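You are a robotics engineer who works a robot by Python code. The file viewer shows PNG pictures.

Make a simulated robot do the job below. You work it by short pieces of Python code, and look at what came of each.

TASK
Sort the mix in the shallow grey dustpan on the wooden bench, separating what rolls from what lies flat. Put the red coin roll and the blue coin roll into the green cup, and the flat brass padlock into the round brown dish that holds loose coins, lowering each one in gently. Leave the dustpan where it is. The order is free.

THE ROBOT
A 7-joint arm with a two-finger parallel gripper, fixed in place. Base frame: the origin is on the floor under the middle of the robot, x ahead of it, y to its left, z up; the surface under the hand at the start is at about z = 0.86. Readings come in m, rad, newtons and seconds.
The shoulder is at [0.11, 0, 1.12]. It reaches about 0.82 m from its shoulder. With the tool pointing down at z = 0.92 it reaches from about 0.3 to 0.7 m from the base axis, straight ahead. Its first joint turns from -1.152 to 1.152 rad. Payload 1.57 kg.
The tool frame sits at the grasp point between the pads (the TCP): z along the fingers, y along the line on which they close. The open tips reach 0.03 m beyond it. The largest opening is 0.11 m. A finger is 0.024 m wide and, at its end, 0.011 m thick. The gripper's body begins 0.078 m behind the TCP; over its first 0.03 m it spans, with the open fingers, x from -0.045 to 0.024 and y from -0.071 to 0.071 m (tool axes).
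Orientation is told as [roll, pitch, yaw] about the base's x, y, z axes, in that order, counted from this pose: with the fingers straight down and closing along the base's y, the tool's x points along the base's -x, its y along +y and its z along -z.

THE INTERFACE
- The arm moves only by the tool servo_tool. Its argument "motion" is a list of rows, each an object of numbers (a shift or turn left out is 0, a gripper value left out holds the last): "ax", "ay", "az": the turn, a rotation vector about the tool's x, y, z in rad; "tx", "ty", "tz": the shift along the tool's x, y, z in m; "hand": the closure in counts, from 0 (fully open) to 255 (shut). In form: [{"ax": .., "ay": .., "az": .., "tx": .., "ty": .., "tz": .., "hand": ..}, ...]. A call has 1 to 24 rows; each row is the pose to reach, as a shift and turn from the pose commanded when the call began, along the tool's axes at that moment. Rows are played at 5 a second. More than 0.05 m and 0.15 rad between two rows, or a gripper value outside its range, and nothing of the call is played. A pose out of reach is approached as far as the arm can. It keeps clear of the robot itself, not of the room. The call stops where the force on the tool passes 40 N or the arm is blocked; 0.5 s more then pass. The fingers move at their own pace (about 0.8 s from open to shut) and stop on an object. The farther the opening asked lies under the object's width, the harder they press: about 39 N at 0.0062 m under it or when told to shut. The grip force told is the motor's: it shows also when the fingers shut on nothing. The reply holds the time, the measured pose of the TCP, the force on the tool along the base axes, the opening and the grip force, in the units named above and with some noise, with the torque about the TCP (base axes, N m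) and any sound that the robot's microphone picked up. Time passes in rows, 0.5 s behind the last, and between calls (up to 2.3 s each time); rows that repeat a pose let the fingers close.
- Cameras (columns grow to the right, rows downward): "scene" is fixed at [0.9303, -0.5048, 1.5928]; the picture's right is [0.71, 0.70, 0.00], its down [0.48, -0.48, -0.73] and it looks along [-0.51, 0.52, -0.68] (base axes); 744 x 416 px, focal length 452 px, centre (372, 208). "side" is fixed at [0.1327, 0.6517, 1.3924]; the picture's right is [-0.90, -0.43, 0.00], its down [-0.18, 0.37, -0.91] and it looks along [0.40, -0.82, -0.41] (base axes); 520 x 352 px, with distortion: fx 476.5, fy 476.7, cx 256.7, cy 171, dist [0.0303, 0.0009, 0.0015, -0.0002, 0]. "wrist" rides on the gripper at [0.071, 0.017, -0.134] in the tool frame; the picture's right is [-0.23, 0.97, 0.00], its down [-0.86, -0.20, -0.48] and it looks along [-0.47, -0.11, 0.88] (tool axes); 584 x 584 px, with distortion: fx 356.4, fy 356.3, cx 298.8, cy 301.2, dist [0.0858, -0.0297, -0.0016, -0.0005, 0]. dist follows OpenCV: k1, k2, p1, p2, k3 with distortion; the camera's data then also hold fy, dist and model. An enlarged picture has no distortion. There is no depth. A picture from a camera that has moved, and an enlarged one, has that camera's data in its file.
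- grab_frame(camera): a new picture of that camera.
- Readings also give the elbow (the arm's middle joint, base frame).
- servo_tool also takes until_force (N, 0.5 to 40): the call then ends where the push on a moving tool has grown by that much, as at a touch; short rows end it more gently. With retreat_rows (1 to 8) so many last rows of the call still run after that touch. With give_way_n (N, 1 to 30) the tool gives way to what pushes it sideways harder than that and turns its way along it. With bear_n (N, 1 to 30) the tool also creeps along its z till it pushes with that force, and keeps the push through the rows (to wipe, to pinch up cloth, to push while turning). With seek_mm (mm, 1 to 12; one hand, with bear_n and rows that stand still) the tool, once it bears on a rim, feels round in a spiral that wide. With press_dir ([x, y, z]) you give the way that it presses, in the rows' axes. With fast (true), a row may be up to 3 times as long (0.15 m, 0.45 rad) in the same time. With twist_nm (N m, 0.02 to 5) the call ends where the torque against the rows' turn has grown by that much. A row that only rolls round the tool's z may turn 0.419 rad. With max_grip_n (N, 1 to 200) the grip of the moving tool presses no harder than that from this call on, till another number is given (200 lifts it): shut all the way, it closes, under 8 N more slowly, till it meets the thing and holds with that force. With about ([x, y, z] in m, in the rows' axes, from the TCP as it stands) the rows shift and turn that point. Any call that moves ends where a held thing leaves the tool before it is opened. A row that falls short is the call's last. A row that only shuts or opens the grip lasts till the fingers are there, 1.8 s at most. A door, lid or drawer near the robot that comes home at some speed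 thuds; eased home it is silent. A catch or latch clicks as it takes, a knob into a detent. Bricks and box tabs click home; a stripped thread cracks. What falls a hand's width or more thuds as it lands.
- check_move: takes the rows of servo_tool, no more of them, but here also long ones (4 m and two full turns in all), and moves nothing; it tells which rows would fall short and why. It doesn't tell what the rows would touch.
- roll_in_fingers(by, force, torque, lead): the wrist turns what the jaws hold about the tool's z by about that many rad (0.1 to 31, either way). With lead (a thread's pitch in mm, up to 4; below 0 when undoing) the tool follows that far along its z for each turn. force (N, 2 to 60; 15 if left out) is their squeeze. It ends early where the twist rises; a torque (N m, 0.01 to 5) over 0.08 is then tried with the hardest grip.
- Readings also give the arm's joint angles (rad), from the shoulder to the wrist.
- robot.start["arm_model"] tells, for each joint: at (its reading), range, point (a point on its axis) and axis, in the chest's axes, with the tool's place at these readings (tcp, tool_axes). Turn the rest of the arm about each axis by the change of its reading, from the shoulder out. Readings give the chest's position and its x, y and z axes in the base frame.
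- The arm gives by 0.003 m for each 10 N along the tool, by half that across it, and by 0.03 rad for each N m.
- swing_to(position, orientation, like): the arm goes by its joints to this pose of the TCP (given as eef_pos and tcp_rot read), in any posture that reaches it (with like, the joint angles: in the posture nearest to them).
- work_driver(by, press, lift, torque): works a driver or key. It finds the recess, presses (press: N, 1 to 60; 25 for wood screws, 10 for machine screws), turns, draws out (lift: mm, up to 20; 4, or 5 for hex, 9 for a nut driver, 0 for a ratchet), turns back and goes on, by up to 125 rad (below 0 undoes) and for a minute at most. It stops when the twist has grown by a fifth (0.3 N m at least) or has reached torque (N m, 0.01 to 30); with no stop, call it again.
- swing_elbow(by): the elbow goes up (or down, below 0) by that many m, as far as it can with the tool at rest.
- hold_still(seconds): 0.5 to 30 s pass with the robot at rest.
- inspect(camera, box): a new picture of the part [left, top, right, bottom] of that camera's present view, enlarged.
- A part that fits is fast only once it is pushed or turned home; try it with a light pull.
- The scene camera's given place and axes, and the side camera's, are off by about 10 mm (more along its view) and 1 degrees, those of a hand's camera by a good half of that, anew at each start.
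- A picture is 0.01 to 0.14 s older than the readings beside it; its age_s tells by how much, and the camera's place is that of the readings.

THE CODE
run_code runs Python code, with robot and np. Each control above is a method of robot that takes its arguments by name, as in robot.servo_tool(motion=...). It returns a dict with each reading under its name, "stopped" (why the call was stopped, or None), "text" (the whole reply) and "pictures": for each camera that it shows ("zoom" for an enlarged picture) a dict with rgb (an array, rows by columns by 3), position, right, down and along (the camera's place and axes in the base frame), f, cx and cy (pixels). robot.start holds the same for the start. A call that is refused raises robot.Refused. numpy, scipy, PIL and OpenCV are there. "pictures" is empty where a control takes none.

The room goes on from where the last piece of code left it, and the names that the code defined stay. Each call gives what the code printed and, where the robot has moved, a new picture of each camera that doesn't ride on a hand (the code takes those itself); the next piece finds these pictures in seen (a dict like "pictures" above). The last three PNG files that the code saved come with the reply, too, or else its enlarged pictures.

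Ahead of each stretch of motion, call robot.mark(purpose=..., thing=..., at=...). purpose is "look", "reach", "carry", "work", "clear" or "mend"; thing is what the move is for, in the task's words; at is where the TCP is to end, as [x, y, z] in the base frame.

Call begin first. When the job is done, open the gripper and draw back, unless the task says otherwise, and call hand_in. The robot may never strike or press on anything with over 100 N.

Request:
begin()

```text
The code runs in /workdir/runs/start0.
clock: 0.0
eef_pos: [0.3996, -0.1485, 1.2574]
tcp_rot: [-0.001, 0.0, -0.001]
ft_force: [0.0, -0.3, 0.1]
ft_torque: [-0.02, 0.02, -0.01]
gripper_width: 0.1099
grasp_force: 0.1
joint angles: [0.323, 0.164, -0.007, 1.33, 0.002, 1.648, -0.33]
elbow: [0.1856, -0.0277, 1.4482]
chest position: [0.1083, 0.0011, 1.1205]
chest axes: [[1.0, 0.0, 0.0], [0.0, 1.0, 0.0], [0.0, 0.0, 1.0]]
at 0 s; pictures: scene, side
```

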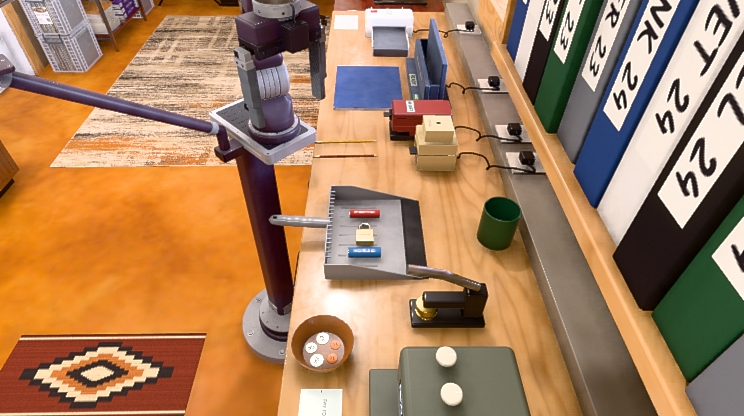

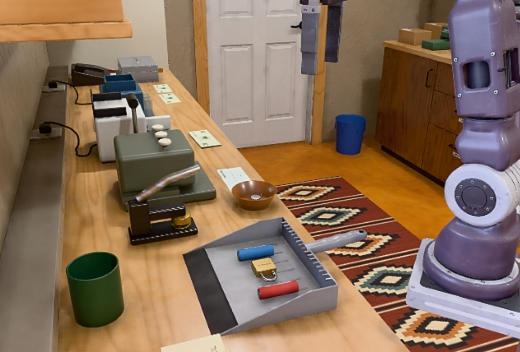

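```python
import numpy as np, cv2
from PIL import Image
s=robot.start
print(s.keys())
for k,v in s['pictures'].items():
    print(k,{a:(b if a!='rgb' else b.shape) for a,b in v.items()})
print(s['arm_model'])
z1=robot.inspect(camera='scene',box=[300,170,440,290])
z2=robot.inspect(camera='side',box=[170,200,380,345])
w=robot.grab_frame(camera='wrist')
for n,z in (('a',z1),('b',z2),('c',w)):
    for k,v in z['pictures'].items():
        print(k,{a:(b if a!='rgb' else b.shape) for a,b in v.items()})
        Image.fromarray(v['rgb']).save(n+'.png')
```

```text
dict_keys(['stopped', 'text', 'clock', 'eef_pos', 'tcp_rot', 'ft_force', 'ft_torque', 'gripper_width', 'grasp_force', 'joint angles', 'elbow', 'chest position', 'chest axes', 'pictures', 'arm_model'])
scene {'position': array([ 0.9303, -0.5048,  1.5928]), 'right': array([0.7121, 0.7021, 0.    ]), 'down': array([ 0.4778, -0.4846, -0.7327]), 'along': array([-0.5144,  0.5218, -0.6806]), 'f': 452.4, 'cx': 372.0, 'cy': 208.0, 'age_s': 0.026, 'rgb': (416, 744, 3)}
wrist {'position': array([ 0.3287, -0.1313,  1.3901]), 'right': array([ 2.274e-01,  9.739e-01, -5.000e-04]), 'down': array([ 0.8543, -0.1992,  0.4802]), 'along': array([ 0.4674, -0.1096, -0.8772]), 'f': 356.4, 'cx': 298.8, 'cy': 301.2, 'fy': 356.3, 'dist': array([ 0.0858, -0.0297, -0.0016, -0.0005,  0.    ]), 'model': 'radial', 'age_s': 0.042, 'rgb': (584, 584, 3)}
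side {'position': array([0.1327, 0.6517, 1.3924]), 'right': array([-0.9008, -0.4341,  0.    ]), 'down': array([-0.1767,  0.3666, -0.9134]), 'along': array([ 0.3966, -0.8229, -0.407 ]), 'f': 476.5, 'cx': 256.7, 'cy': 171.0, 'fy': 476.7, 'dist': array([ 0.0303,  0.0009,  0.0015, -0.0002,  0.    ]), 'model': 'radial', 'age_s': 0.033, 'rgb': (352, 520, 3)}
{'at': [0.32271, 0.16371, -0.00768, 1.33012, 0.00122, 1.64777, -0.33022], 'range': [[-1.11701, 1.11701], [-1.46608, 2.05949], [-2.56563, 2.56563], [0.03491, 2.56563], [-2.86234, 2.86234], [-2.00713, 2.00713], [-3.00197, 3.00197]], 'point': [[0.0, 0.0, -0.114], [0.0, 0.0, 0.0], [0.0156, -0.0052, 0.0996], [0.0771, -0.026, 0.3275], [0.1487, -0.0505, 0.3604], [0.2899, -0.1479, 0.3731], [0.2899, -0.1479, 0.3091]], 'axis': [[0.0, 0.0, -1.0], [0.3172, 0.9484, 0.0], [0.1546, -0.0517, 0.9866], [0.3243, 0.9459, -0.0012], [0.9432, -0.3233, 0.0769], [0.3242, 0.946, 0.0], [-0.0001, 0.0, -1.0]], 'slides': [False, False, False, False, False, False, False], 'tcp': [0.2899, -0.1479, 0.1361], 'tool_axes': [[-1.0, 0.0, 0.0001], [0.0, 1.0, 0.0], [-0.0001, 0.0, -1.0]]}
zoom {'position': array([ 0.9303, -0.5048,  1.5928]), 'right': array([0.7121, 0.7021, 0.    ]), 'down': array([ 0.4778, -0.4846, -0.7327]), 'along': array([-0.5144,  0.5218, -0.6806]), 'f': 1568.5, 'cx': 378.9, 'cy': 131.7, 'age_s': 0.026, 'rgb': (416, 744, 3)}
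zoom {'position': array([0.1327, 0.6517, 1.3924]), 'right': array([-0.9008, -0.4341,  0.    ]), 'down': array([-0.1767,  0.3666, -0.9134]), 'along': array([ 0.3966, -0.8229, -0.407 ]), 'f': 1168.0, 'cx': 215.2, 'cy': -70.9, 'age_s': 0.033, 'rgb': (353, 520, 3)}
wrist {'position': array([ 0.3287, -0.1313,  1.3901]), 'right': array([ 2.274e-01,  9.739e-01, -5.000e-04]), 'down': array([ 0.8543, -0.1992,  0.4802]), 'along': array([ 0.4674, -0.1096, -0.8772]), 'f': 356.4, 'cx': 298.8, 'cy': 301.2, 'fy': 356.3, 'dist': array([ 0.0858, -0.0297, -0.0016, -0.0005,  0.    ]), 'model': 'radial', 'age_s': 0.042, 'rgb': (584, 584, 3)}
at 0 s; pictures: a.png, b.png, c.png
```

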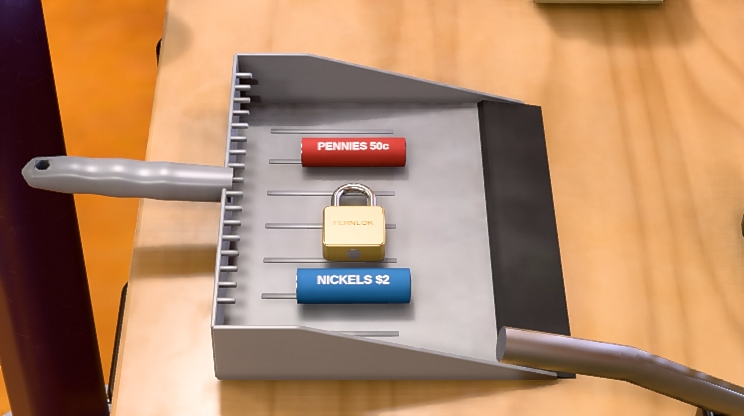

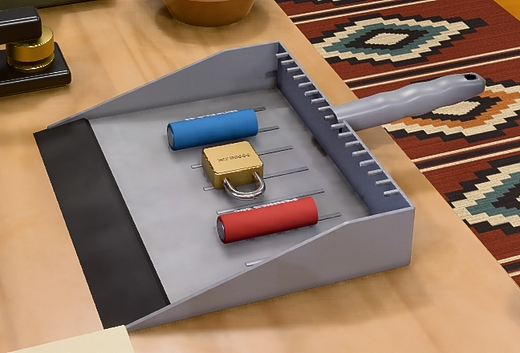

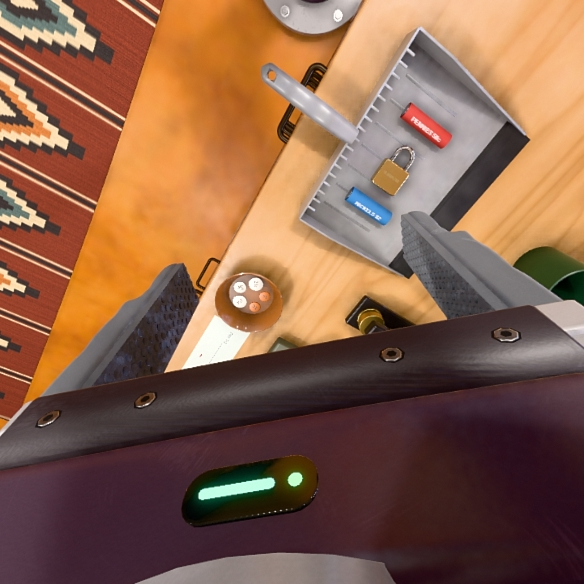

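```python
def zoom(cam,box,name):
    z=robot.inspect(camera=cam,box=box)['pictures']['zoom']
    Image.fromarray(z['rgb']).save(name+'.png'); return z
def ray(c,u,v):
    if 'dist' in c and c.get('dist') is not None:
        K=np.array([[c['f'],0,c['cx']],[0,c.get('fy',c['f']),c['cy']],[0,0,1]])
        x,y=cv2.undistortPoints(np.array([[[u,v]]],float),K,np.array(c['dist']))[0,0]
    else:
        x=(u-c['cx'])/c['f']; y=(v-c['cy'])/c.get('fy',c['f'])
    d=x*np.array(c['right'])+y*np.array(c['down'])+np.array(c['along'])
    return np.array(c['position']),d/np.linalg.norm(d)
def onz(c,u,v,z):
    o,d=ray(c,u,v); return o+d*(z-o[2])/d[2]
def tri(*obs):
    A=np.zeros((3,3));b=np.zeros(3);rs=[]
    for c,u,v in obs:
        o,d=ray(c,u,v);M=np.eye(3)-np.outer(d,d);A+=M;b+=M@o;rs.append((o,M))
    p=np.linalg.solve(A,b)
    return p.round(4),[round(float(np.linalg.norm(M@(p-o))),4) for o,M in rs]
def proj(c,p):
    q=np.array(p)-c['position'];x=q@c['right']/(q@c['along']);y=q@c['down']/(q@c['along'])
    if c.get('dist') is not None:
        k1,k2,p1,p2,k3=c['dist'];r=x*x+y*y;g=1+k1*r+k2*r*r+k3*r**3
        x,y=x*g+2*p1*x*y+p2*(r+2*x*x),y*g+p1*(r+2*y*y)+2*p2*x*y
    return np.array([c['cx']+c['f']*x,c['cy']+c.get('fy',c['f'])*y])
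A=zoom('scene',[305,200,429,270],'a')
B=zoom('side',[220,235,320,305],'b')
C=zoom('wrist',[330,90,470,230],'c')
```

```text
at 0 s; pictures: a.png, b.png, c.png
```

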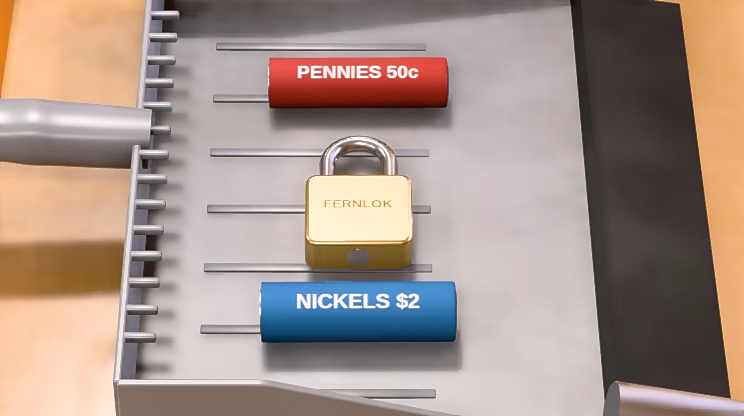

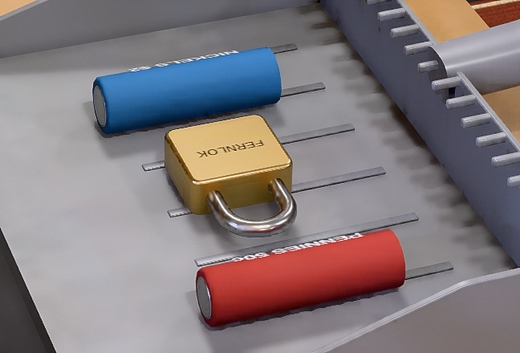

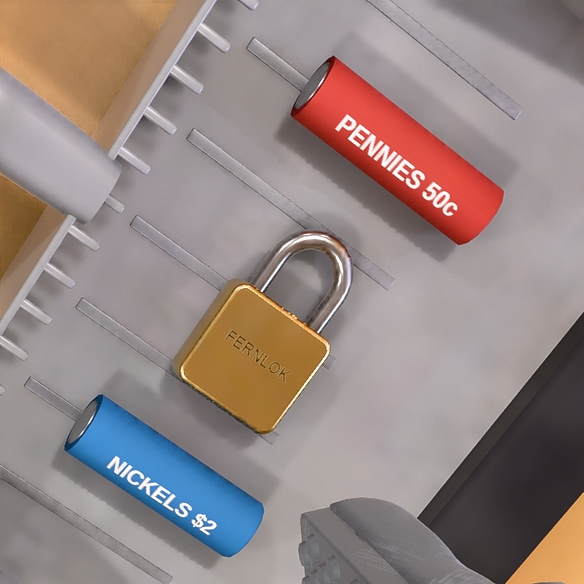

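```python
pts={'r2b':((214,98),(453,265),(250,44)),'r3b':((210,152),(417,216),(191,135)),'r4b':((208,209),(385,171),(135,221)),'r5b':((204,268),(354,127),(80,304)),'r6b':((201,329),(325,86),(28,383)),
'r3f':((429,153),(196,262),(391,284)),'r4f':((431,209),(168,213),(332,363)),'r5f':((432,268),(143,167),(275,439)),
'red':((358,83),(301,277),(397,150)),'blue':((358,312),(188,91),(165,476)),'locktop':((359,209),(228,148),(255,357))}
for k,(a,b,c) in pts.items():
    print(k,tri((A,*a),(B,*b),(C,*c)),'AB',tri((A,*a),(B,*b))[0],'AC',tri((A,*a),(C,*c)),'BC',tri((B,*b),(C,*c)))
A2=zoom('scene',[440,180,564,260],'a')
B2=zoom('side',[40,235,160,335],'b')
A3=zoom('scene',[262,305,386,380],'c')
```

```text
r2b (array([ 0.3505, -0.0159,  0.8587]), [0.0056, 0.004, 0.0042]) AB [ 0.3474 -0.0133  0.8586] AC (array([ 0.3532, -0.0214,  0.8705]), [0.0011, 0.0011]) BC (array([ 0.3535, -0.0169,  0.8529]), [0.0011, 0.0011])
r3b (array([ 0.3716, -0.037 ,  0.8589]), [0.0057, 0.0042, 0.004]) AB [ 0.3687 -0.0345  0.8586] AC (array([ 0.3736, -0.0419,  0.8701]), [0.0013, 0.0013]) BC (array([ 0.3749, -0.0379,  0.8529]), [0.0008, 0.0008])
r4b (array([ 0.3926, -0.0578,  0.8586]), [0.0052, 0.004, 0.0039]) AB [ 0.3897 -0.0553  0.8581] AC (array([ 0.3942, -0.062 ,  0.8688]), [0.0012, 0.0012]) BC (array([ 0.3959, -0.059 ,  0.8527]), [0.0009, 0.0009])
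r5b (array([ 0.4137, -0.0791,  0.8588]), [0.0051, 0.0042, 0.0039]) AB [ 0.4109 -0.0765  0.8582] AC (array([ 0.4149, -0.0829,  0.8686]), [0.0011, 0.0011]) BC (array([ 0.4172, -0.0806,  0.8526]), [0.0009, 0.0009])
r6b (array([ 0.4347, -0.1001,  0.8589]), [0.0049, 0.0042, 0.004]) AB [ 0.4319 -0.0973  0.8582] AC (array([ 0.4356, -0.1036,  0.8685]), [0.0008, 0.0008]) BC (array([ 0.4385, -0.1022,  0.8524]), [0.0009, 0.0009])
r3f (array([0.4314, 0.0219, 0.8588]), [0.0055, 0.0044, 0.0035]) AB [0.4289 0.0247 0.8587] AC (array([0.4319, 0.0163, 0.8688]), [0.0006, 0.0006]) BC (array([0.4352, 0.0213, 0.8531]), [0.0001, 0.0001])
r4f (array([0.4525, 0.001 , 0.859 ]), [0.0053, 0.0046, 0.0034]) AB [0.4502 0.0038 0.8589] AC (array([ 0.4525, -0.004 ,  0.8682]), [0.0004, 0.0004]) BC (array([4.565e-01, 1.000e-04, 8.531e-01]), [0.0002, 0.0002])
r5f (array([ 0.4734, -0.0203,  0.859 ]), [0.0051, 0.0046, 0.0034]) AB [ 0.4711 -0.0174  0.8588] AC (array([ 0.4732, -0.0248,  0.8679]), [0.0004, 0.0004]) BC (array([ 0.4776, -0.0214,  0.853 ]), [0.0002, 0.0002])
red (array([0.3906, 0.0238, 0.8673]), [0.0053, 0.0042, 0.0033]) AB [0.3883 0.0264 0.8674] AC (array([0.3918, 0.0183, 0.8773]), [0.0006, 0.0006]) BC (array([0.3939, 0.0233, 0.8619]), [0.0, 0.0])
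blue (array([ 0.4747, -0.0603,  0.8683]), [0.0047, 0.0042, 0.0033]) AB [ 0.4724 -0.0575  0.8678] AC (array([ 0.4746, -0.0641,  0.8766]), [0.0004, 0.0004]) BC (array([ 0.4787, -0.0619,  0.8624]), [0.0002, 0.0002])
locktop (array([ 0.4419, -0.027 ,  0.8725]), [0.0047, 0.0042, 0.003]) AB [ 0.4399 -0.0245  0.8724] AC (array([ 0.442 , -0.0311,  0.8807]), [0.0004, 0.0004]) BC (array([ 0.4454, -0.028 ,  0.8672]), [0.0002, 0.0002])
at 0 s; pictures: a.png, b.png, c.png
```

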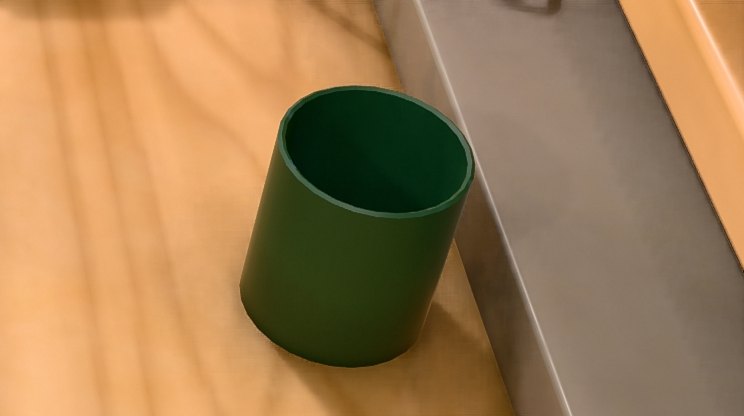

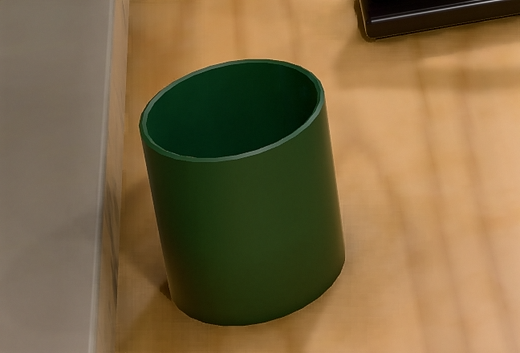

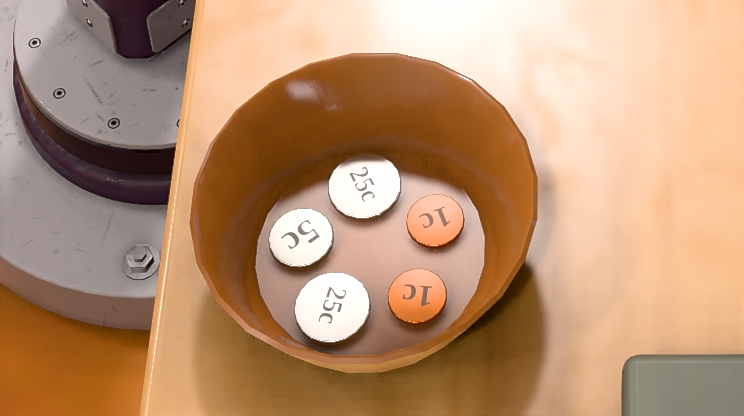

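```python
B3=zoom('side',[210,160,300,221],'a')
C3=zoom('wrist',[195,250,300,355],'b')
A4=zoom('scene',[372,240,520,340],'c')
print('cup rim',tri((A2,377,152),(B2,233,110)))
for z in (0.94,0.95,0.96):
    for c,P in ((A2,[(279,135),(355,86),(474,165),(395,218),(310,186),(440,112)]),(B2,[(140,125),(255,59),(325,95),(205,162),(290,136),(180,79)])):
        Q=np.array([onz(c,*p,z)[:2] for p in P])
        s=np.linalg.lstsq(np.c_[2*Q,np.ones(len(Q))],(Q**2).sum(1),rcond=None)[0]
        print(z,s[:2].round(4),np.sqrt(s[2]+s[0]**2+s[1]**2).round(4))
```

```text
cup rim (array([0.6408, 0.1894, 0.9421]), [0.0049, 0.0049])
0.94 [0.6358 0.1884] 0.0388
0.94 [0.6496 0.1874] 0.0397
0.95 [0.6403 0.1778] 0.0382
0.95 [0.6382 0.1976] 0.0388
0.96 [0.6448 0.1672] 0.0376
0.96 [0.6267 0.2079] 0.0379
at 0 s; pictures: a.png, b.png, c.png
```

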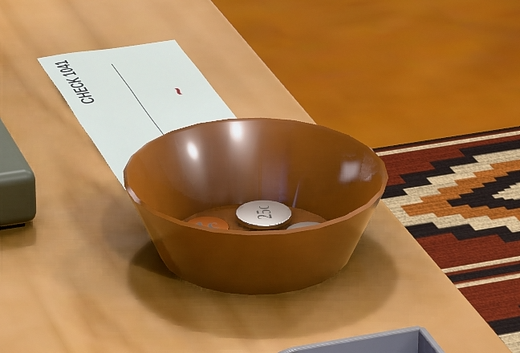

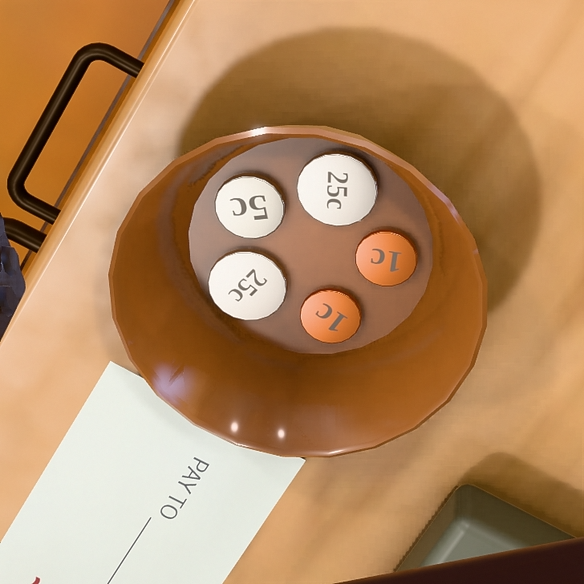

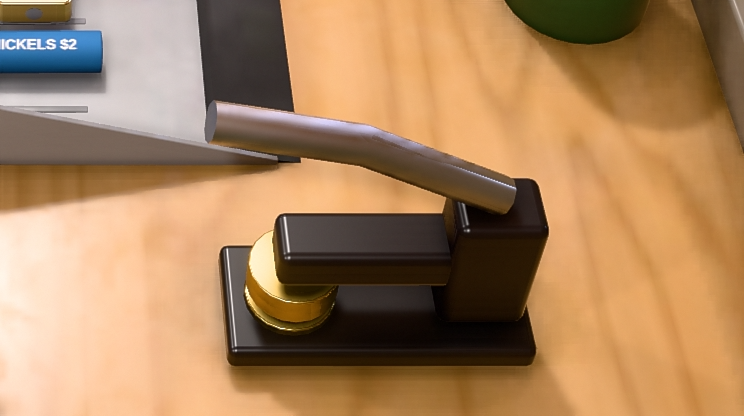

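```python
F1=zoom('scene',[190,0,370,110],'a')
F2=zoom('side',[260,0,380,85],'b')
F3=zoom('wrist',[370,190,584,340],'c')
for k,c,P in (('red',A,[(269,83),(448,83)]),('blue',A,[(261,312),(456,312)])):
    p=[onz(c,*q,0.868) for q in P];print(k,p,np.linalg.norm(p[0]-p[1]),np.degrees(np.arctan2(*(p[1]-p[0])[[1,0]])))
for k,c,P in (('red',C,[(313,85),(483,216)]),('blue',C,[(84,423),(247,530)])):
    p=[onz(c,*q,0.868) for q in P];print(k,p,np.linalg.norm(p[0]-p[1]),np.degrees(np.arctan2(*(p[1]-p[0])[[1,0]])))
print('25c',tri((A3,364,186),(B3,264,212),(C3,337,190)))
for a,c in (((301,237),(250,206)),((332,307),(247,286)),((417,295),(330,316)),((435,220),(386,258))):
    print(tri((A3,*a),(C3,*c)))
```

```text
red [array([ 3.59892518e-01, -2.49301063e-06,  8.68000000e-01]), array([0.40966993, 0.0490759 , 0.868     ])] 0.06990335719362814 44.59486052472247
blue [array([ 0.44432963, -0.08360956,  0.868     ]), array([ 0.4940606 , -0.03457696,  0.868     ])] 0.06983813978314955 44.59486052472242
red [array([ 0.36920346, -0.00228506,  0.868     ]), array([0.41849788, 0.04686557, 0.868     ])] 0.06961123318678444 44.916311187484325
blue [array([ 0.45334473, -0.08674287,  0.868     ]), array([ 0.50247369, -0.03723482,  0.868     ])] 0.06974740821223506 45.22020104448257
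25c (array([ 0.5651, -0.2567,  0.874 ]), [0.0023, 0.0079, 0.0067])
(array([ 0.5601, -0.2832,  0.8677]), [0.0006, 0.0006])
(array([ 0.5856, -0.292 ,  0.8678]), [0.0008, 0.0008])
(array([ 0.6013, -0.2707,  0.8676]), [0.0008, 0.0008])
(array([ 0.586 , -0.2491,  0.8674]), [0.0006, 0.0006])
at 0 s; pictures: a.png, b.png, c.png
```

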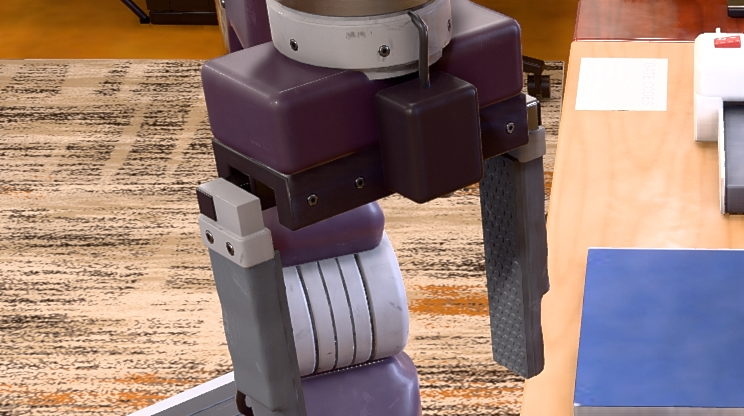

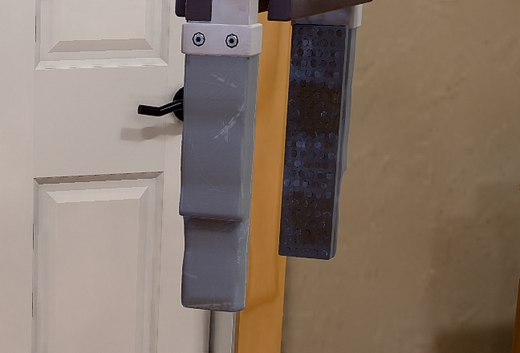

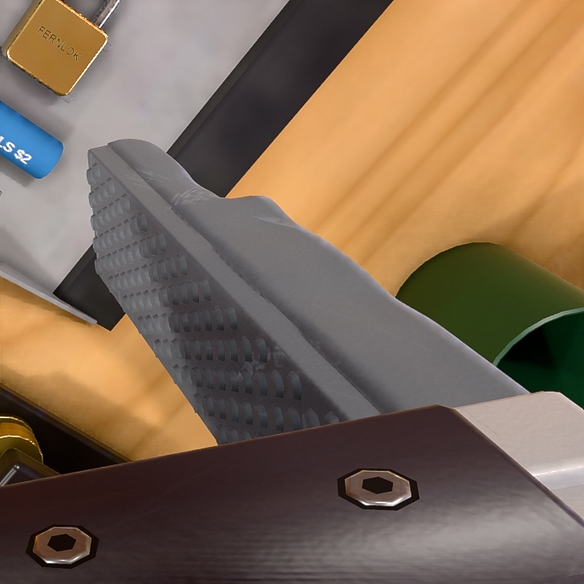

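```python
from scipy.spatial.transform import Rotation as Ro
R0=np.diag([-1.,1,-1])
def Rof(rpy): return Ro.from_euler('xyz',rpy).as_matrix()@R0
p0=np.array(robot.start['eef_pos']);Rs=Rof(robot.start['tcp_rot'])
for sy in (1,-1):
  for sx in (1,-1):
    P=p0+Rs@np.array([sx*.012,sy*.055,.03])
    print(sx,sy,[proj(c,P).round(1) for c in (F1,F2,F3)])
for q in [(88,150),(108,142),(145,140),(165,155),(200,188),(225,198),(268,198),(298,225),(360,268),(420,312),(480,355),(525,393),(378,415)]:
    o,d=ray(F3,*q);o=Rs.T@(o-p0);d=Rs.T@d
    print(q,(o+d*(.012-o[0])/d[0]).round(4))
F4=zoom('scene',[220,45,344,115],'a')
F5=zoom('wrist',[20,230,240,420],'b')
F6=zoom('side',[0,0,260,176],'c')
```

```text
1 1 [array([494.8, 346.9]), array([235.2, 285.2]), array([107.1, 177. ])]
-1 1 [array([531. , 366.3]), array([178.1, 279.6]), array([118.8, 308.7])]
1 -1 [array([282.9, 442.8]), array([319.5, 237.3]), array([-527.6,  316.9])]
-1 -1 [array([318.3, 465.7]), array([267.3, 232.8]), array([-479.,  432.])]
(88, 150) [0.012  0.0558 0.0457]
(108, 142) [0.012  0.0598 0.0476]
(145, 140) [0.012  0.0653 0.0442]
(165, 155) [0.012  0.0657 0.0344]
(200, 188) [0.012  0.0653 0.0166]
(225, 198) [0.012  0.0669 0.0107]
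(268, 198) [0.012  0.0717 0.0074]
(298, 225) [ 0.012   0.0712 -0.0037]
(360, 268) [ 0.012   0.0718 -0.0194]
(420, 312) [ 0.012   0.072  -0.0322]
(480, 355) [ 0.012   0.0723 -0.0427]
(525, 393) [ 0.012   0.0719 -0.0504]
(378, 415) [ 0.012   0.0593 -0.0495]
at 0 s; pictures: a.png, b.png, c.png
```

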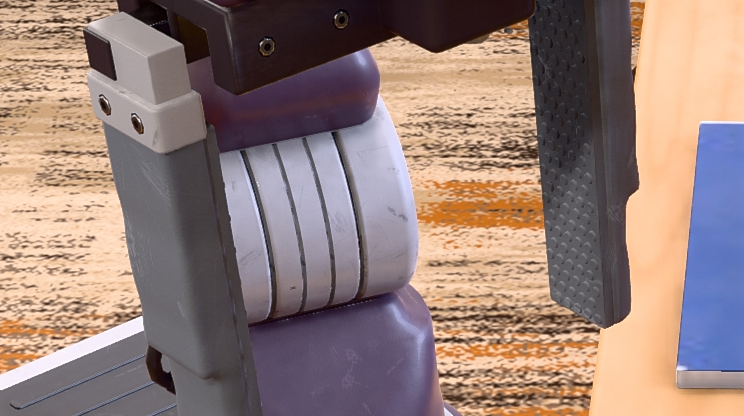

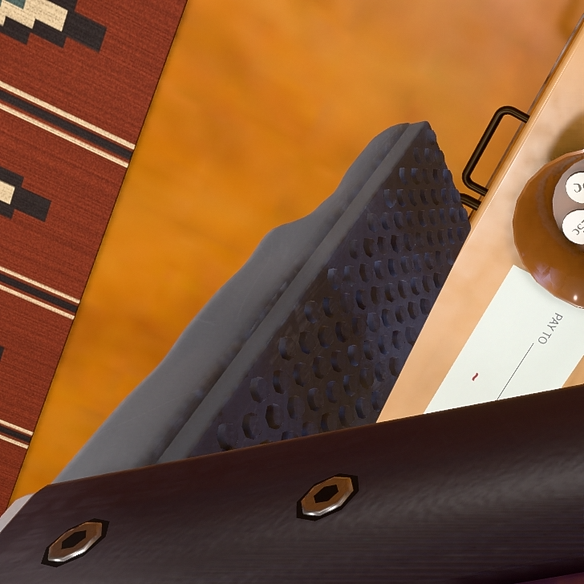

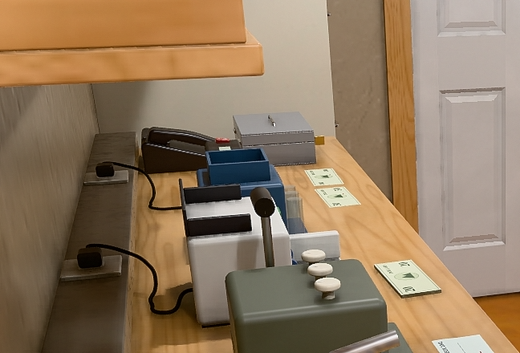

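```python
from scipy.optimize import least_squares
for c in (A,A2,A3,A4,F1,F4): c['cam']='scene'
for c in (B,B2,B3,F2,F6): c['cam']='side'
for c in (C,C3,F3,F5): c['cam']='wrist'
IDX={'scene':0,'side':1,'wrist':2}
X=np.zeros(18)
def cor(c,x=None):
    x=X if x is None else x
    e=x[6*IDX[c['cam']]:][:6]
    M=np.c_[c['right'],c['down'],c['along']]
    M2=M@Ro.from_rotvec(e[3:]).as_matrix()
    d={k:v for k,v in c.items() if k!='rgb'}
    d.update(position=np.array(c['position'])+M@e[:3],right=M2[:,0],down=M2[:,1],along=M2[:,2]);return d
tracks={k:[(A,*a),(B,*b),(C,*c)] for k,(a,b,c) in pts.items()}
tracks['c1']=[(A3,364,186),(C3,337,190)]
tracks['c2']=[(A3,301,237),(C3,250,206)]
tracks['c3']=[(A3,332,307),(C3,247,286),(B3,264,212)]
tracks['c4']=[(A3,417,295),(C3,330,316)]
tracks['c5']=[(A3,435,220),(C3,386,258)]
tracks['cup']=[(A2,377,152),(B2,233,110)]
fp=lambda sx,sy:p0+Rs@np.array([sx*.0115,sy*.055,.03])
known=[(F3,88,150,fp(1,1),2),(F5,427,122,fp(1,-1),2),(F5,470,222,fp(-1,-1),3),(F3,95,265,fp(-1,1),4),(F2,332,259,fp(1,-1),1),(F2,279,255,fp(-1,-1),1),(F2,245,309,fp(1,1),1),(F4,551,299,fp(1,1),1),(F4,604,328,fp(-1,1),1)]
F0={'scene':452.4,'side':476.5,'wrist':356.4}
def bundle():
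    global X,PT
    keys=list(tracks)
    x0=np.r_[X,np.concatenate([tri(*tracks[k])[0] for k in keys])]
    sig=np.r_[[.007,.007,.012],[.012]*3,[.007,.007,.012],[.012]*3,[.004,.004,.006],[.007]*3]
    def res(x):
        r=[x[:18]/sig];cc={}
        def g(c):
            if id(c) not in cc: cc[id(c)]=cor(c,x)
            return cc[id(c)]
        for i,k in enumerate(keys):
            for c,u,v in tracks[k]:
                r.append((proj(g(c),x[18+3*i:21+3*i])-[u,v])*F0[c['cam']]/c['f']/(0.8 if c['cam']=='wrist' else 0.4))
        for c,u,v,P,s in known:
            r.append((proj(g(c),P)-[u,v])*F0[c['cam']]/c['f']/s)
        return np.concatenate(r)
    s=least_squares(res,x0,x_scale=0.01)
    X=s.x[:18];cov=np.linalg.inv(s.jac.T@s.jac);sd=np.sqrt(np.diag(cov))
    print('cost',s.cost,len(s.fun));print(X.reshape(3,6).round(4))
    PT={k:s.x[18+3*i:21+3*i] for i,k in enumerate(keys)}
    for i,k in enumerate(keys): print(k,PT[k].round(4),sd[18+3*i:21+3*i].round(4))
bundle()
S1=zoom('scene',[400,0,744,416],'a');S1['cam']='scene'
S2=zoom('side',[110,140,240,255],'b');S2['cam']='side'
S3=zoom('wrist',[250,10,540,300],'c');S3['cam']='wrist'
```

```text
cost 9.183051552406278 128
[[-0.0047 -0.0058 -0.0077 -0.0029  0.0105 -0.0037]
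 [-0.0013 -0.005   0.0124  0.0075 -0.0006 -0.0079]
 [ 0.0012  0.0067 -0.0055  0.0023  0.0049 -0.0044]]
r2b [ 0.3553 -0.0168  0.8712] [0.0021 0.0022 0.004 ]
r3b [ 0.3763 -0.0376  0.8712] [0.002  0.0021 0.004 ]
r4b [ 0.3971 -0.0582  0.8708] [0.002  0.0021 0.004 ]
r5b [ 0.418  -0.0794  0.8708] [0.0021 0.002  0.004 ]
r6b [ 0.4389 -0.1002  0.8709] [0.0021 0.002  0.004 ]
r3f [0.4353 0.0211 0.8709] [0.0022 0.0024 0.004 ]
r4f [4.563e-01 4.000e-04 8.710e-01] [0.0023 0.0023 0.004 ]
r5f [ 0.4771 -0.0207  0.8709] [0.0023 0.0023 0.004 ]
red [0.395  0.023  0.8796] [0.0021 0.0023 0.0039]
blue [ 0.4785 -0.0605  0.88  ] [0.0022 0.0021 0.0039]
locktop [ 0.446  -0.0275  0.8845] [0.0021 0.0021 0.0038]
c1 [ 0.5653 -0.2547  0.8722] [0.0028 0.0025 0.0046]
c2 [ 0.5647 -0.281   0.8723] [0.0029 0.0027 0.0046]
c3 [ 0.5904 -0.2899  0.8728] [0.003  0.0027 0.0044]
c4 [ 0.606  -0.2684  0.8721] [0.0031 0.0026 0.0047]
c5 [ 0.5905 -0.2467  0.8718] [0.003  0.0025 0.0046]
cup [0.6447 0.185  0.9523] [0.0035 0.0038 0.0034]
at 0 s; pictures: a.png, b.png, c.png
```

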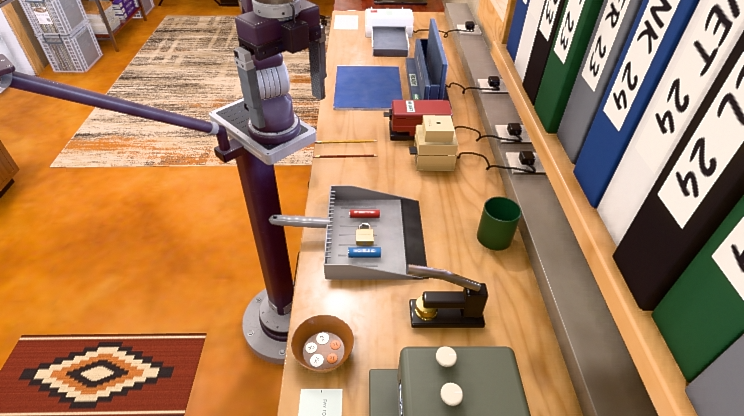

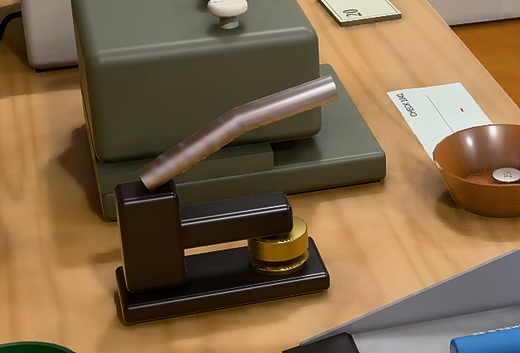

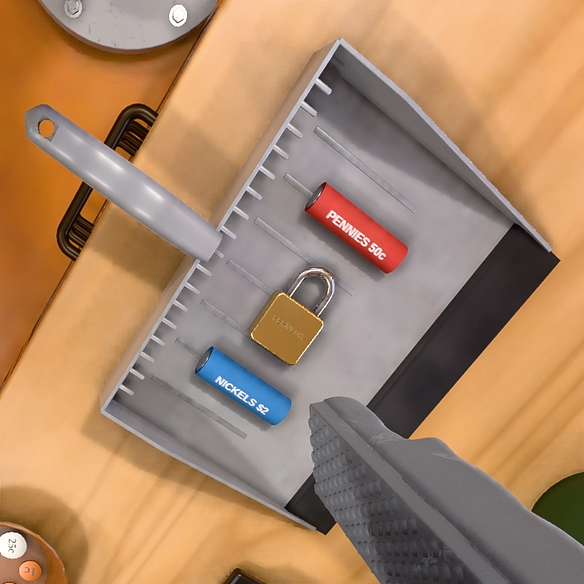

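```python
th=np.radians(44.85);U=np.array([np.cos(th),np.sin(th),0]);V=np.array([-np.sin(th),np.cos(th),0]);Z=np.array([0,0,1.])
uv=lambda p:np.array([p@U,p@V,p[2]]).round(4)
W=lambda u,v,z:u*U+v*V+z*Z
SC=dict(robot.start['pictures']['scene'],cam='scene');SD=dict(robot.start['pictures']['side'],cam='side');WR=dict(robot.start['pictures']['wrist'],cam='wrist')
def T(*obs):
    p,r=tri(*[(cor(c),u,v) for c,u,v in obs]);return uv(p),r
for k in ('red','blue','locktop','cup','r2b','r3b','r4b','r5b','r6b','r3f'):print(k,uv(PT[k]))
print('lever tip',T((A4,211,122),(S2,335,88)))
print('lever root',T((A4,513,195),(S2,146,180)))
print('pan back top +v',T((S3,338,39),(SC,330.5,185.7),(SD,338,285)))
print('pan back top -v',T((S3,101,411),(A,114,382),(SD,283,217.5)))
print('pan lip +v',T((S3,559,260),(SC,419,200.5)))
print('pan lip -v',T((S3,327,535),(A4,300,162),(SD,183,254)))
print('handle hole',T((S3,47,128),(SC,275,217),(SD,361,231.5)))
print('handle root',T((S3,210,243),(A,150,128),(B,442,66)))
# shelf edge
def line_uz(obs):
    Am=[];b=[]
    for c,u,v in obs:
        o,d=ray(cor(c),u,v);n=np.array([-d[2],d@U]);n/=np.linalg.norm(n);Am.append(n);b.append(n@[o@U,o[2]])
    return np.linalg.lstsq(np.array(Am),np.array(b),rcond=None)[0]
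print('shelf low edge',line_uz([(F6,263,74),(SC,688,415),(SC,467,0)]))
print('cream machine',[uv(onz(cor(SC),*q,.865)) for q in ((417,170),(455,170))], T((SC,456,141),(SD,162,347)))
print('lock top corners',[uv(onz(cor(C),*q,PT['locktop'][2])) for q in ((238,278),(335,345),(273,438),(175,373))])
print('shackle end',uv(onz(cor(C),336,240,PT['locktop'][2]-.007)))
def circ(c,P,z):
    Q=np.array([onz(cor(c),*p,z)[:2] for p in P])
    s=np.linalg.lstsq(np.c_[2*Q,np.ones(len(Q))],(Q**2).sum(1),rcond=None)[0]
    return s[:2].round(4),np.sqrt(s[2]+s[0]**2+s[1]**2).round(4)
for z in (.895,.9,.905,.91):
    print(z,circ(A3,[(191,220),(365,53),(538,190),(375,365),(240,115),(500,290)],z),circ(B3,[(124,178),(250,118),(387,175),(255,235),(170,133),(340,219)],z),circ(C3,[(108,290),(285,125),(488,300),(320,457),(165,168),(440,408)],z))
def mkrow(pc,Rc,p,R,hand=None):
    t=Rc.T@(p-pc);a=Ro.from_matrix(Rc.T@R).as_rotvec()
    r=dict(tx=t[0],ty=t[1],tz=t[2],ax=a[0],ay=a[1],az=a[2]);r={k:float(v) for k,v in r.items()}
    if hand is not None:r['hand']=float(hand)
    return r
def Rt(tilt,yaw=44.85): return Ro.from_euler('z',np.radians(yaw)).as_matrix()@Ro.from_euler('y',np.radians(tilt)).as_matrix()@R0
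print(Rt(50)[:,2])
for k in ('red','blue'):
  for t in (45,55,60):
    R=Rt(t);p=PT[k]+.02*U-0.025*R[:,2]+.008*R[:,0]
    print(k,t,robot.check_move(motion=[mkrow(p0,Rs,p+.1*Z,R),mkrow(p0,Rs,p,R)])['text'])
for t in (0,-15,-30):
    print('cup',t,robot.check_move(motion=[mkrow(p0,Rs,PT['cup']+.11*Z,Rt(t)),mkrow(p0,Rs,PT['cup']-.01*Z,Rt(t))])['text'])
```

```text
red [ 0.2962 -0.2623  0.8796]
blue [ 0.2965 -0.3804  0.88  ]
locktop [ 0.2968 -0.334   0.8845]
cup [ 0.5875 -0.3236  0.9523]
r2b [ 0.2401 -0.2625  0.8712]
r3b [ 0.2403 -0.2921  0.8712]
r4b [ 0.2405 -0.3213  0.8708]
r5b [ 0.2404 -0.3511  0.8708]
r6b [ 0.2405 -0.3806  0.8709]
r3f [ 0.3235 -0.292   0.8709]
lever tip (array([ 0.3687, -0.5285,  1.0055]), [0.0004, 0.0004])
lever root (array([ 0.498 , -0.5291,  0.9574]), [0.0023, 0.0023])
pan back top +v (array([ 0.2162, -0.2027,  0.9139]), [0.0003, 0.0003, 0.0005])
pan back top -v (array([ 0.2167, -0.4405,  0.9126]), [0.0004, 0.0008, 0.0007])
pan lip +v (array([ 0.4273, -0.2027,  0.867 ]), [0.0008, 0.0008])
pan lip -v (array([ 0.4275, -0.4401,  0.8675]), [0.0011, 0.0008, 0.0007])
handle hole (array([ 0.1058, -0.3212,  0.9264]), [0.0001, 0.0007, 0.0007])
handle root (array([ 0.2194, -0.32  ,  0.912 ]), [0.002, 0.0014, 0.0008])
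shelf low edge [0.49857062 1.3071767 ]
cream machine [array([ 0.4334, -0.0802,  0.865 ]), array([ 0.5336, -0.0799,  0.865 ])] (array([ 0.5155, -0.0985,  0.9696]), [0.0037, 0.0037])
lock top corners [array([ 0.2763, -0.3175,  0.8845]), array([ 0.3158, -0.3166,  0.8845]), array([ 0.3179, -0.3504,  0.8845]), array([ 0.2774, -0.3513,  0.8845])]
shackle end [ 0.2974 -0.2917  0.8775]
0.895 (array([ 0.581 , -0.2659]), np.float64(0.0538)) (array([ 0.5903, -0.2803]), np.float64(0.0543)) (array([ 0.5863, -0.27  ]), np.float64(0.0547))
0.9 (array([ 0.5835, -0.2676]), np.float64(0.0534)) (array([ 0.5857, -0.271 ]), np.float64(0.0538)) (array([ 0.5838, -0.2686]), np.float64(0.0542))
0.905 (array([ 0.5859, -0.2694]), np.float64(0.0531)) (array([ 0.5812, -0.2617]), np.float64(0.0532)) (array([ 0.5812, -0.2672]), np.float64(0.0536))
0.91 (array([ 0.5884, -0.2711]), np.float64(0.0527)) (array([ 0.5767, -0.2525]), np.float64(0.0527)) (array([ 0.5787, -0.2658]), np.float64(0.0531))
[-0.54309146 -0.54025526 -0.64278761]
red 45 every row is in reach
red 55 every row is in reach
red 60 every row is in reach
blue 45 every row is in reach
blue 55 every row is in reach
blue 60 every row is in reach
cup 0 would fall short: row 1 (row 1: the arm is stretched; short by 0.009 m and 0.017 rad; another posture of the arm reaches the last pose)
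cup -15 every row is in reach
cup -30 every row is in reach
at 0 s; pictures: scene, side
```

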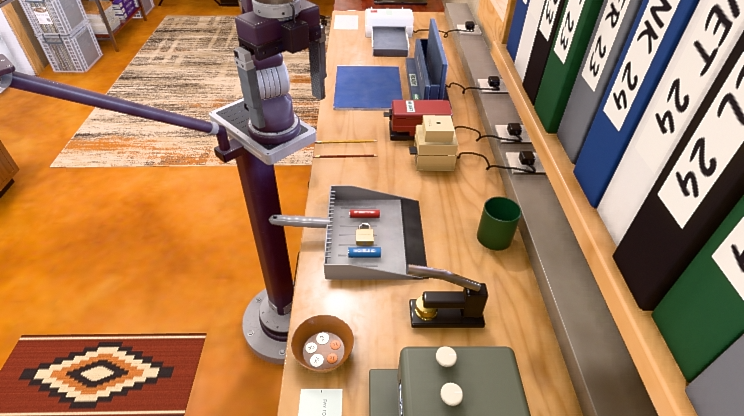

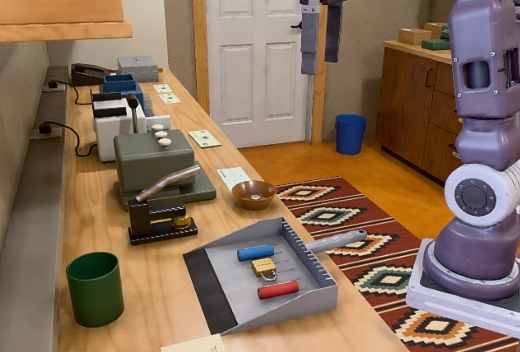

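```python
from scipy.spatial.transform import Slerp
from scipy.interpolate import CubicSpline,PchipInterpolator
cmd=[p0.copy(),R0.copy()];hand_now=[0.]
H=lambda w:255*(1-w/.11)
def show(r):
    print({k:r.get(k) for k in ('stopped','clock','eef_pos','tcp_rot','ft_force','ft_torque','gripper_width','grasp_force','joint angles','elbow')});print('uv',uv(np.array(r['eef_pos'])))
    for l in r['text'].split('\n'):
        if not any(l.startswith(k) for k in ('clock','eef_pos','tcp_rot','ft_','gripper_w','grasp_f','joint','elbow','chest')):print('  >',l)
def rows_of(poses): return [mkrow(cmd[0],cmd[1],*q) for q in poses]
def play(poses,**kw):
    global last
    r=robot.servo_tool(motion=rows_of(poses),**kw);last=r
    if r['stopped']: cmd[:]=[np.array(r['eef_pos']),Rof(r['tcp_rot'])]
    else: cmd[:]=[poses[-1][0].copy(),poses[-1][1].copy()]
    hs=[q[2] for q in poses if len(q)>2 and q[2] is not None]
    if hs: hand_now[0]=hs[-1]
    show(r);print('err',(np.array(r['eef_pos'])-poses[-1][0]).round(4),Ro.from_matrix(Rof(r['tcp_rot'])@poses[-1][1].T).as_rotvec().round(4));return r
ease=lambda t:t*t*(3-2*t)
def bez(P,t):
    P=[np.array(p,float) for p in P]
    while len(P)>1:P=[a*(1-t)+b*t for a,b in zip(P,P[1:])]
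    return P[0]
def curve(ctrl,R1,n,hand=None,rwin=(0,1),hwin=(0,1),start=None):
    ps,Rst=start or cmd
    sl=Slerp([0,1],Ro.from_matrix([Rst,R1]));out=[]
    for i in range(1,n+1):
        t=i/n;f=lambda w:ease(np.clip((t-w[0])/(w[1]-w[0]),0,1))
        out.append((bez([ps]+ctrl,ease(t)),sl(f(rwin)).as_matrix(),None if hand is None else hand_now[0]+(hand-hand_now[0])*f(hwin)))
    return out
RL=Rt(0,-44.0)
g=W(.297,-.330,.904)
robot.mark(purpose='reach',thing='flat brass padlock',at=g.round(4).tolist())
pre=g+.06*Z
P=curve([pre+.12*Z,pre],RL,13,hand=H(.062),rwin=(0,.9),hwin=(0,.7))
print(robot.check_move(motion=rows_of(P))['text'])
r=play(P)
W2=dict(robot.grab_frame(camera='wrist')['pictures']['wrist'],cam='wrist');Image.fromarray(W2['rgb']).save('a.png')
for k in PT:print(k,proj(cor(W2),PT[k]).round(1))
```

```text
every row is in reach
{'stopped': None, 'clock': 3.0, 'eef_pos': [0.4425, -0.0244, 0.9621], 'tcp_rot': [-0.005, -0.002, -0.771], 'ft_force': [-0.5, 0.1, -1.0], 'ft_torque': [0.01, 0.04, 0.0], 'gripper_width': 0.0611, 'grasp_force': 0.1, 'joint angles': [-0.094, 0.52, -0.035, 2.114, 0.03, 0.511, 0.806], 'elbow': [0.3001, 0.0168, 1.3982]}
uv [ 0.2965 -0.3294  0.9621]
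err [-0.0008  0.0001 -0.0019] [-0.005   0.002  -0.0031]
r2b [175.3 135.2]
r3b [193.9 187.4]
r4b [209.8 232.1]
r5b [223.5 272.2]
r6b [235.6 307.4]
r3f [324.8 158.7]
r4f [332.8 207.2]
r5f [339.3 249.8]
red [267.7 113.8]
blue [309.1 299.6]
locktop [295.9 240.5]
c1 [272.7 481. ]
c2 [258.9 495.2]
c3 [275.8 508.9]
c4 [299.4 502.3]
c5 [298.4 485.2]
cup [876.6 159.3]
at 3 s; pictures: scene, side, a.png
```

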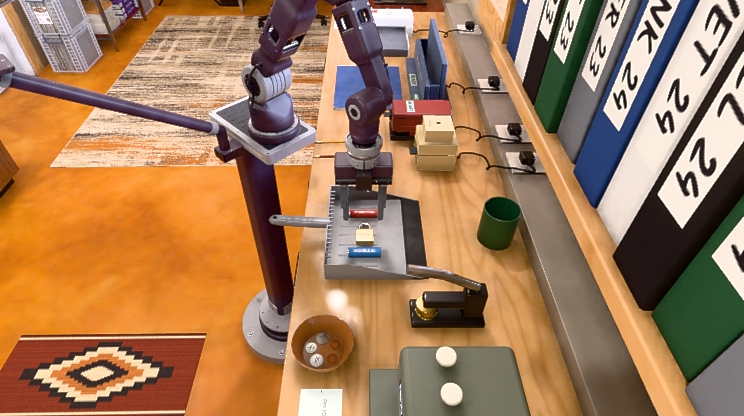

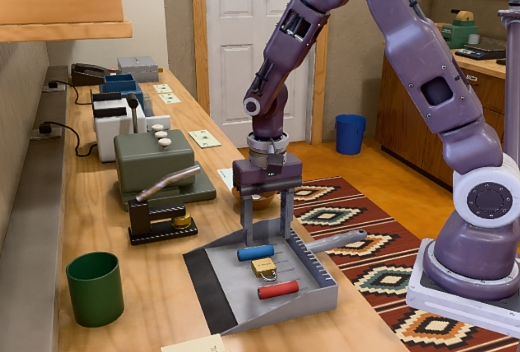

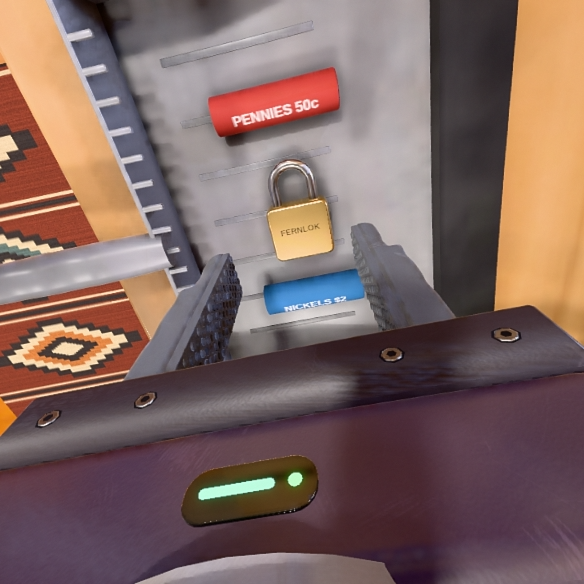

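```python
rr=robot.inspect(camera='wrist',box=[140,60,420,340]);D=dict(rr['pictures']['zoom'],cam='wrist');Image.fromarray(D['rgb']).save('a.png')
print(rr['text']);print(D['position'],W2['position'])
D2=zoom('scene',[305,165,429,235],'b');D2['cam']='scene'
D3=zoom('side',[195,170,345,270],'c');D3['cam']='side'
p1=np.array(r['eef_pos']);R1=Rof(r['tcp_rot'])
fp1=lambda sx,sy:p1+R1@np.array([sx*.0115,sy*.0611/2,.03])
for sy in (1,-1):
  for sx in (1,-1):
    print(sx,sy,[proj(cor(c),fp1(sx,sy)).round(1) for c in (D,D2,D3)])
```

```text
2.11 times; it has an f, cx and cy of its own
[0.4037 0.0388 1.0966] [0.4037 0.0388 1.0966]
1 1 [array([432.3, 344.5]), array([442., 292.]), array([195. , 280.2])]
-1 1 [array([446.9, 432.4]), array([444.4, 336.9]), array([180.3, 257. ])]
1 -1 [array([183.9, 398.9]), array([272.1, 293.3]), array([306.8, 258.2])]
-1 -1 [array([211.6, 481. ]), array([271.5, 338.4]), array([289.9, 235.9])]
at 3 s; pictures: a.png, b.png, c.png
```

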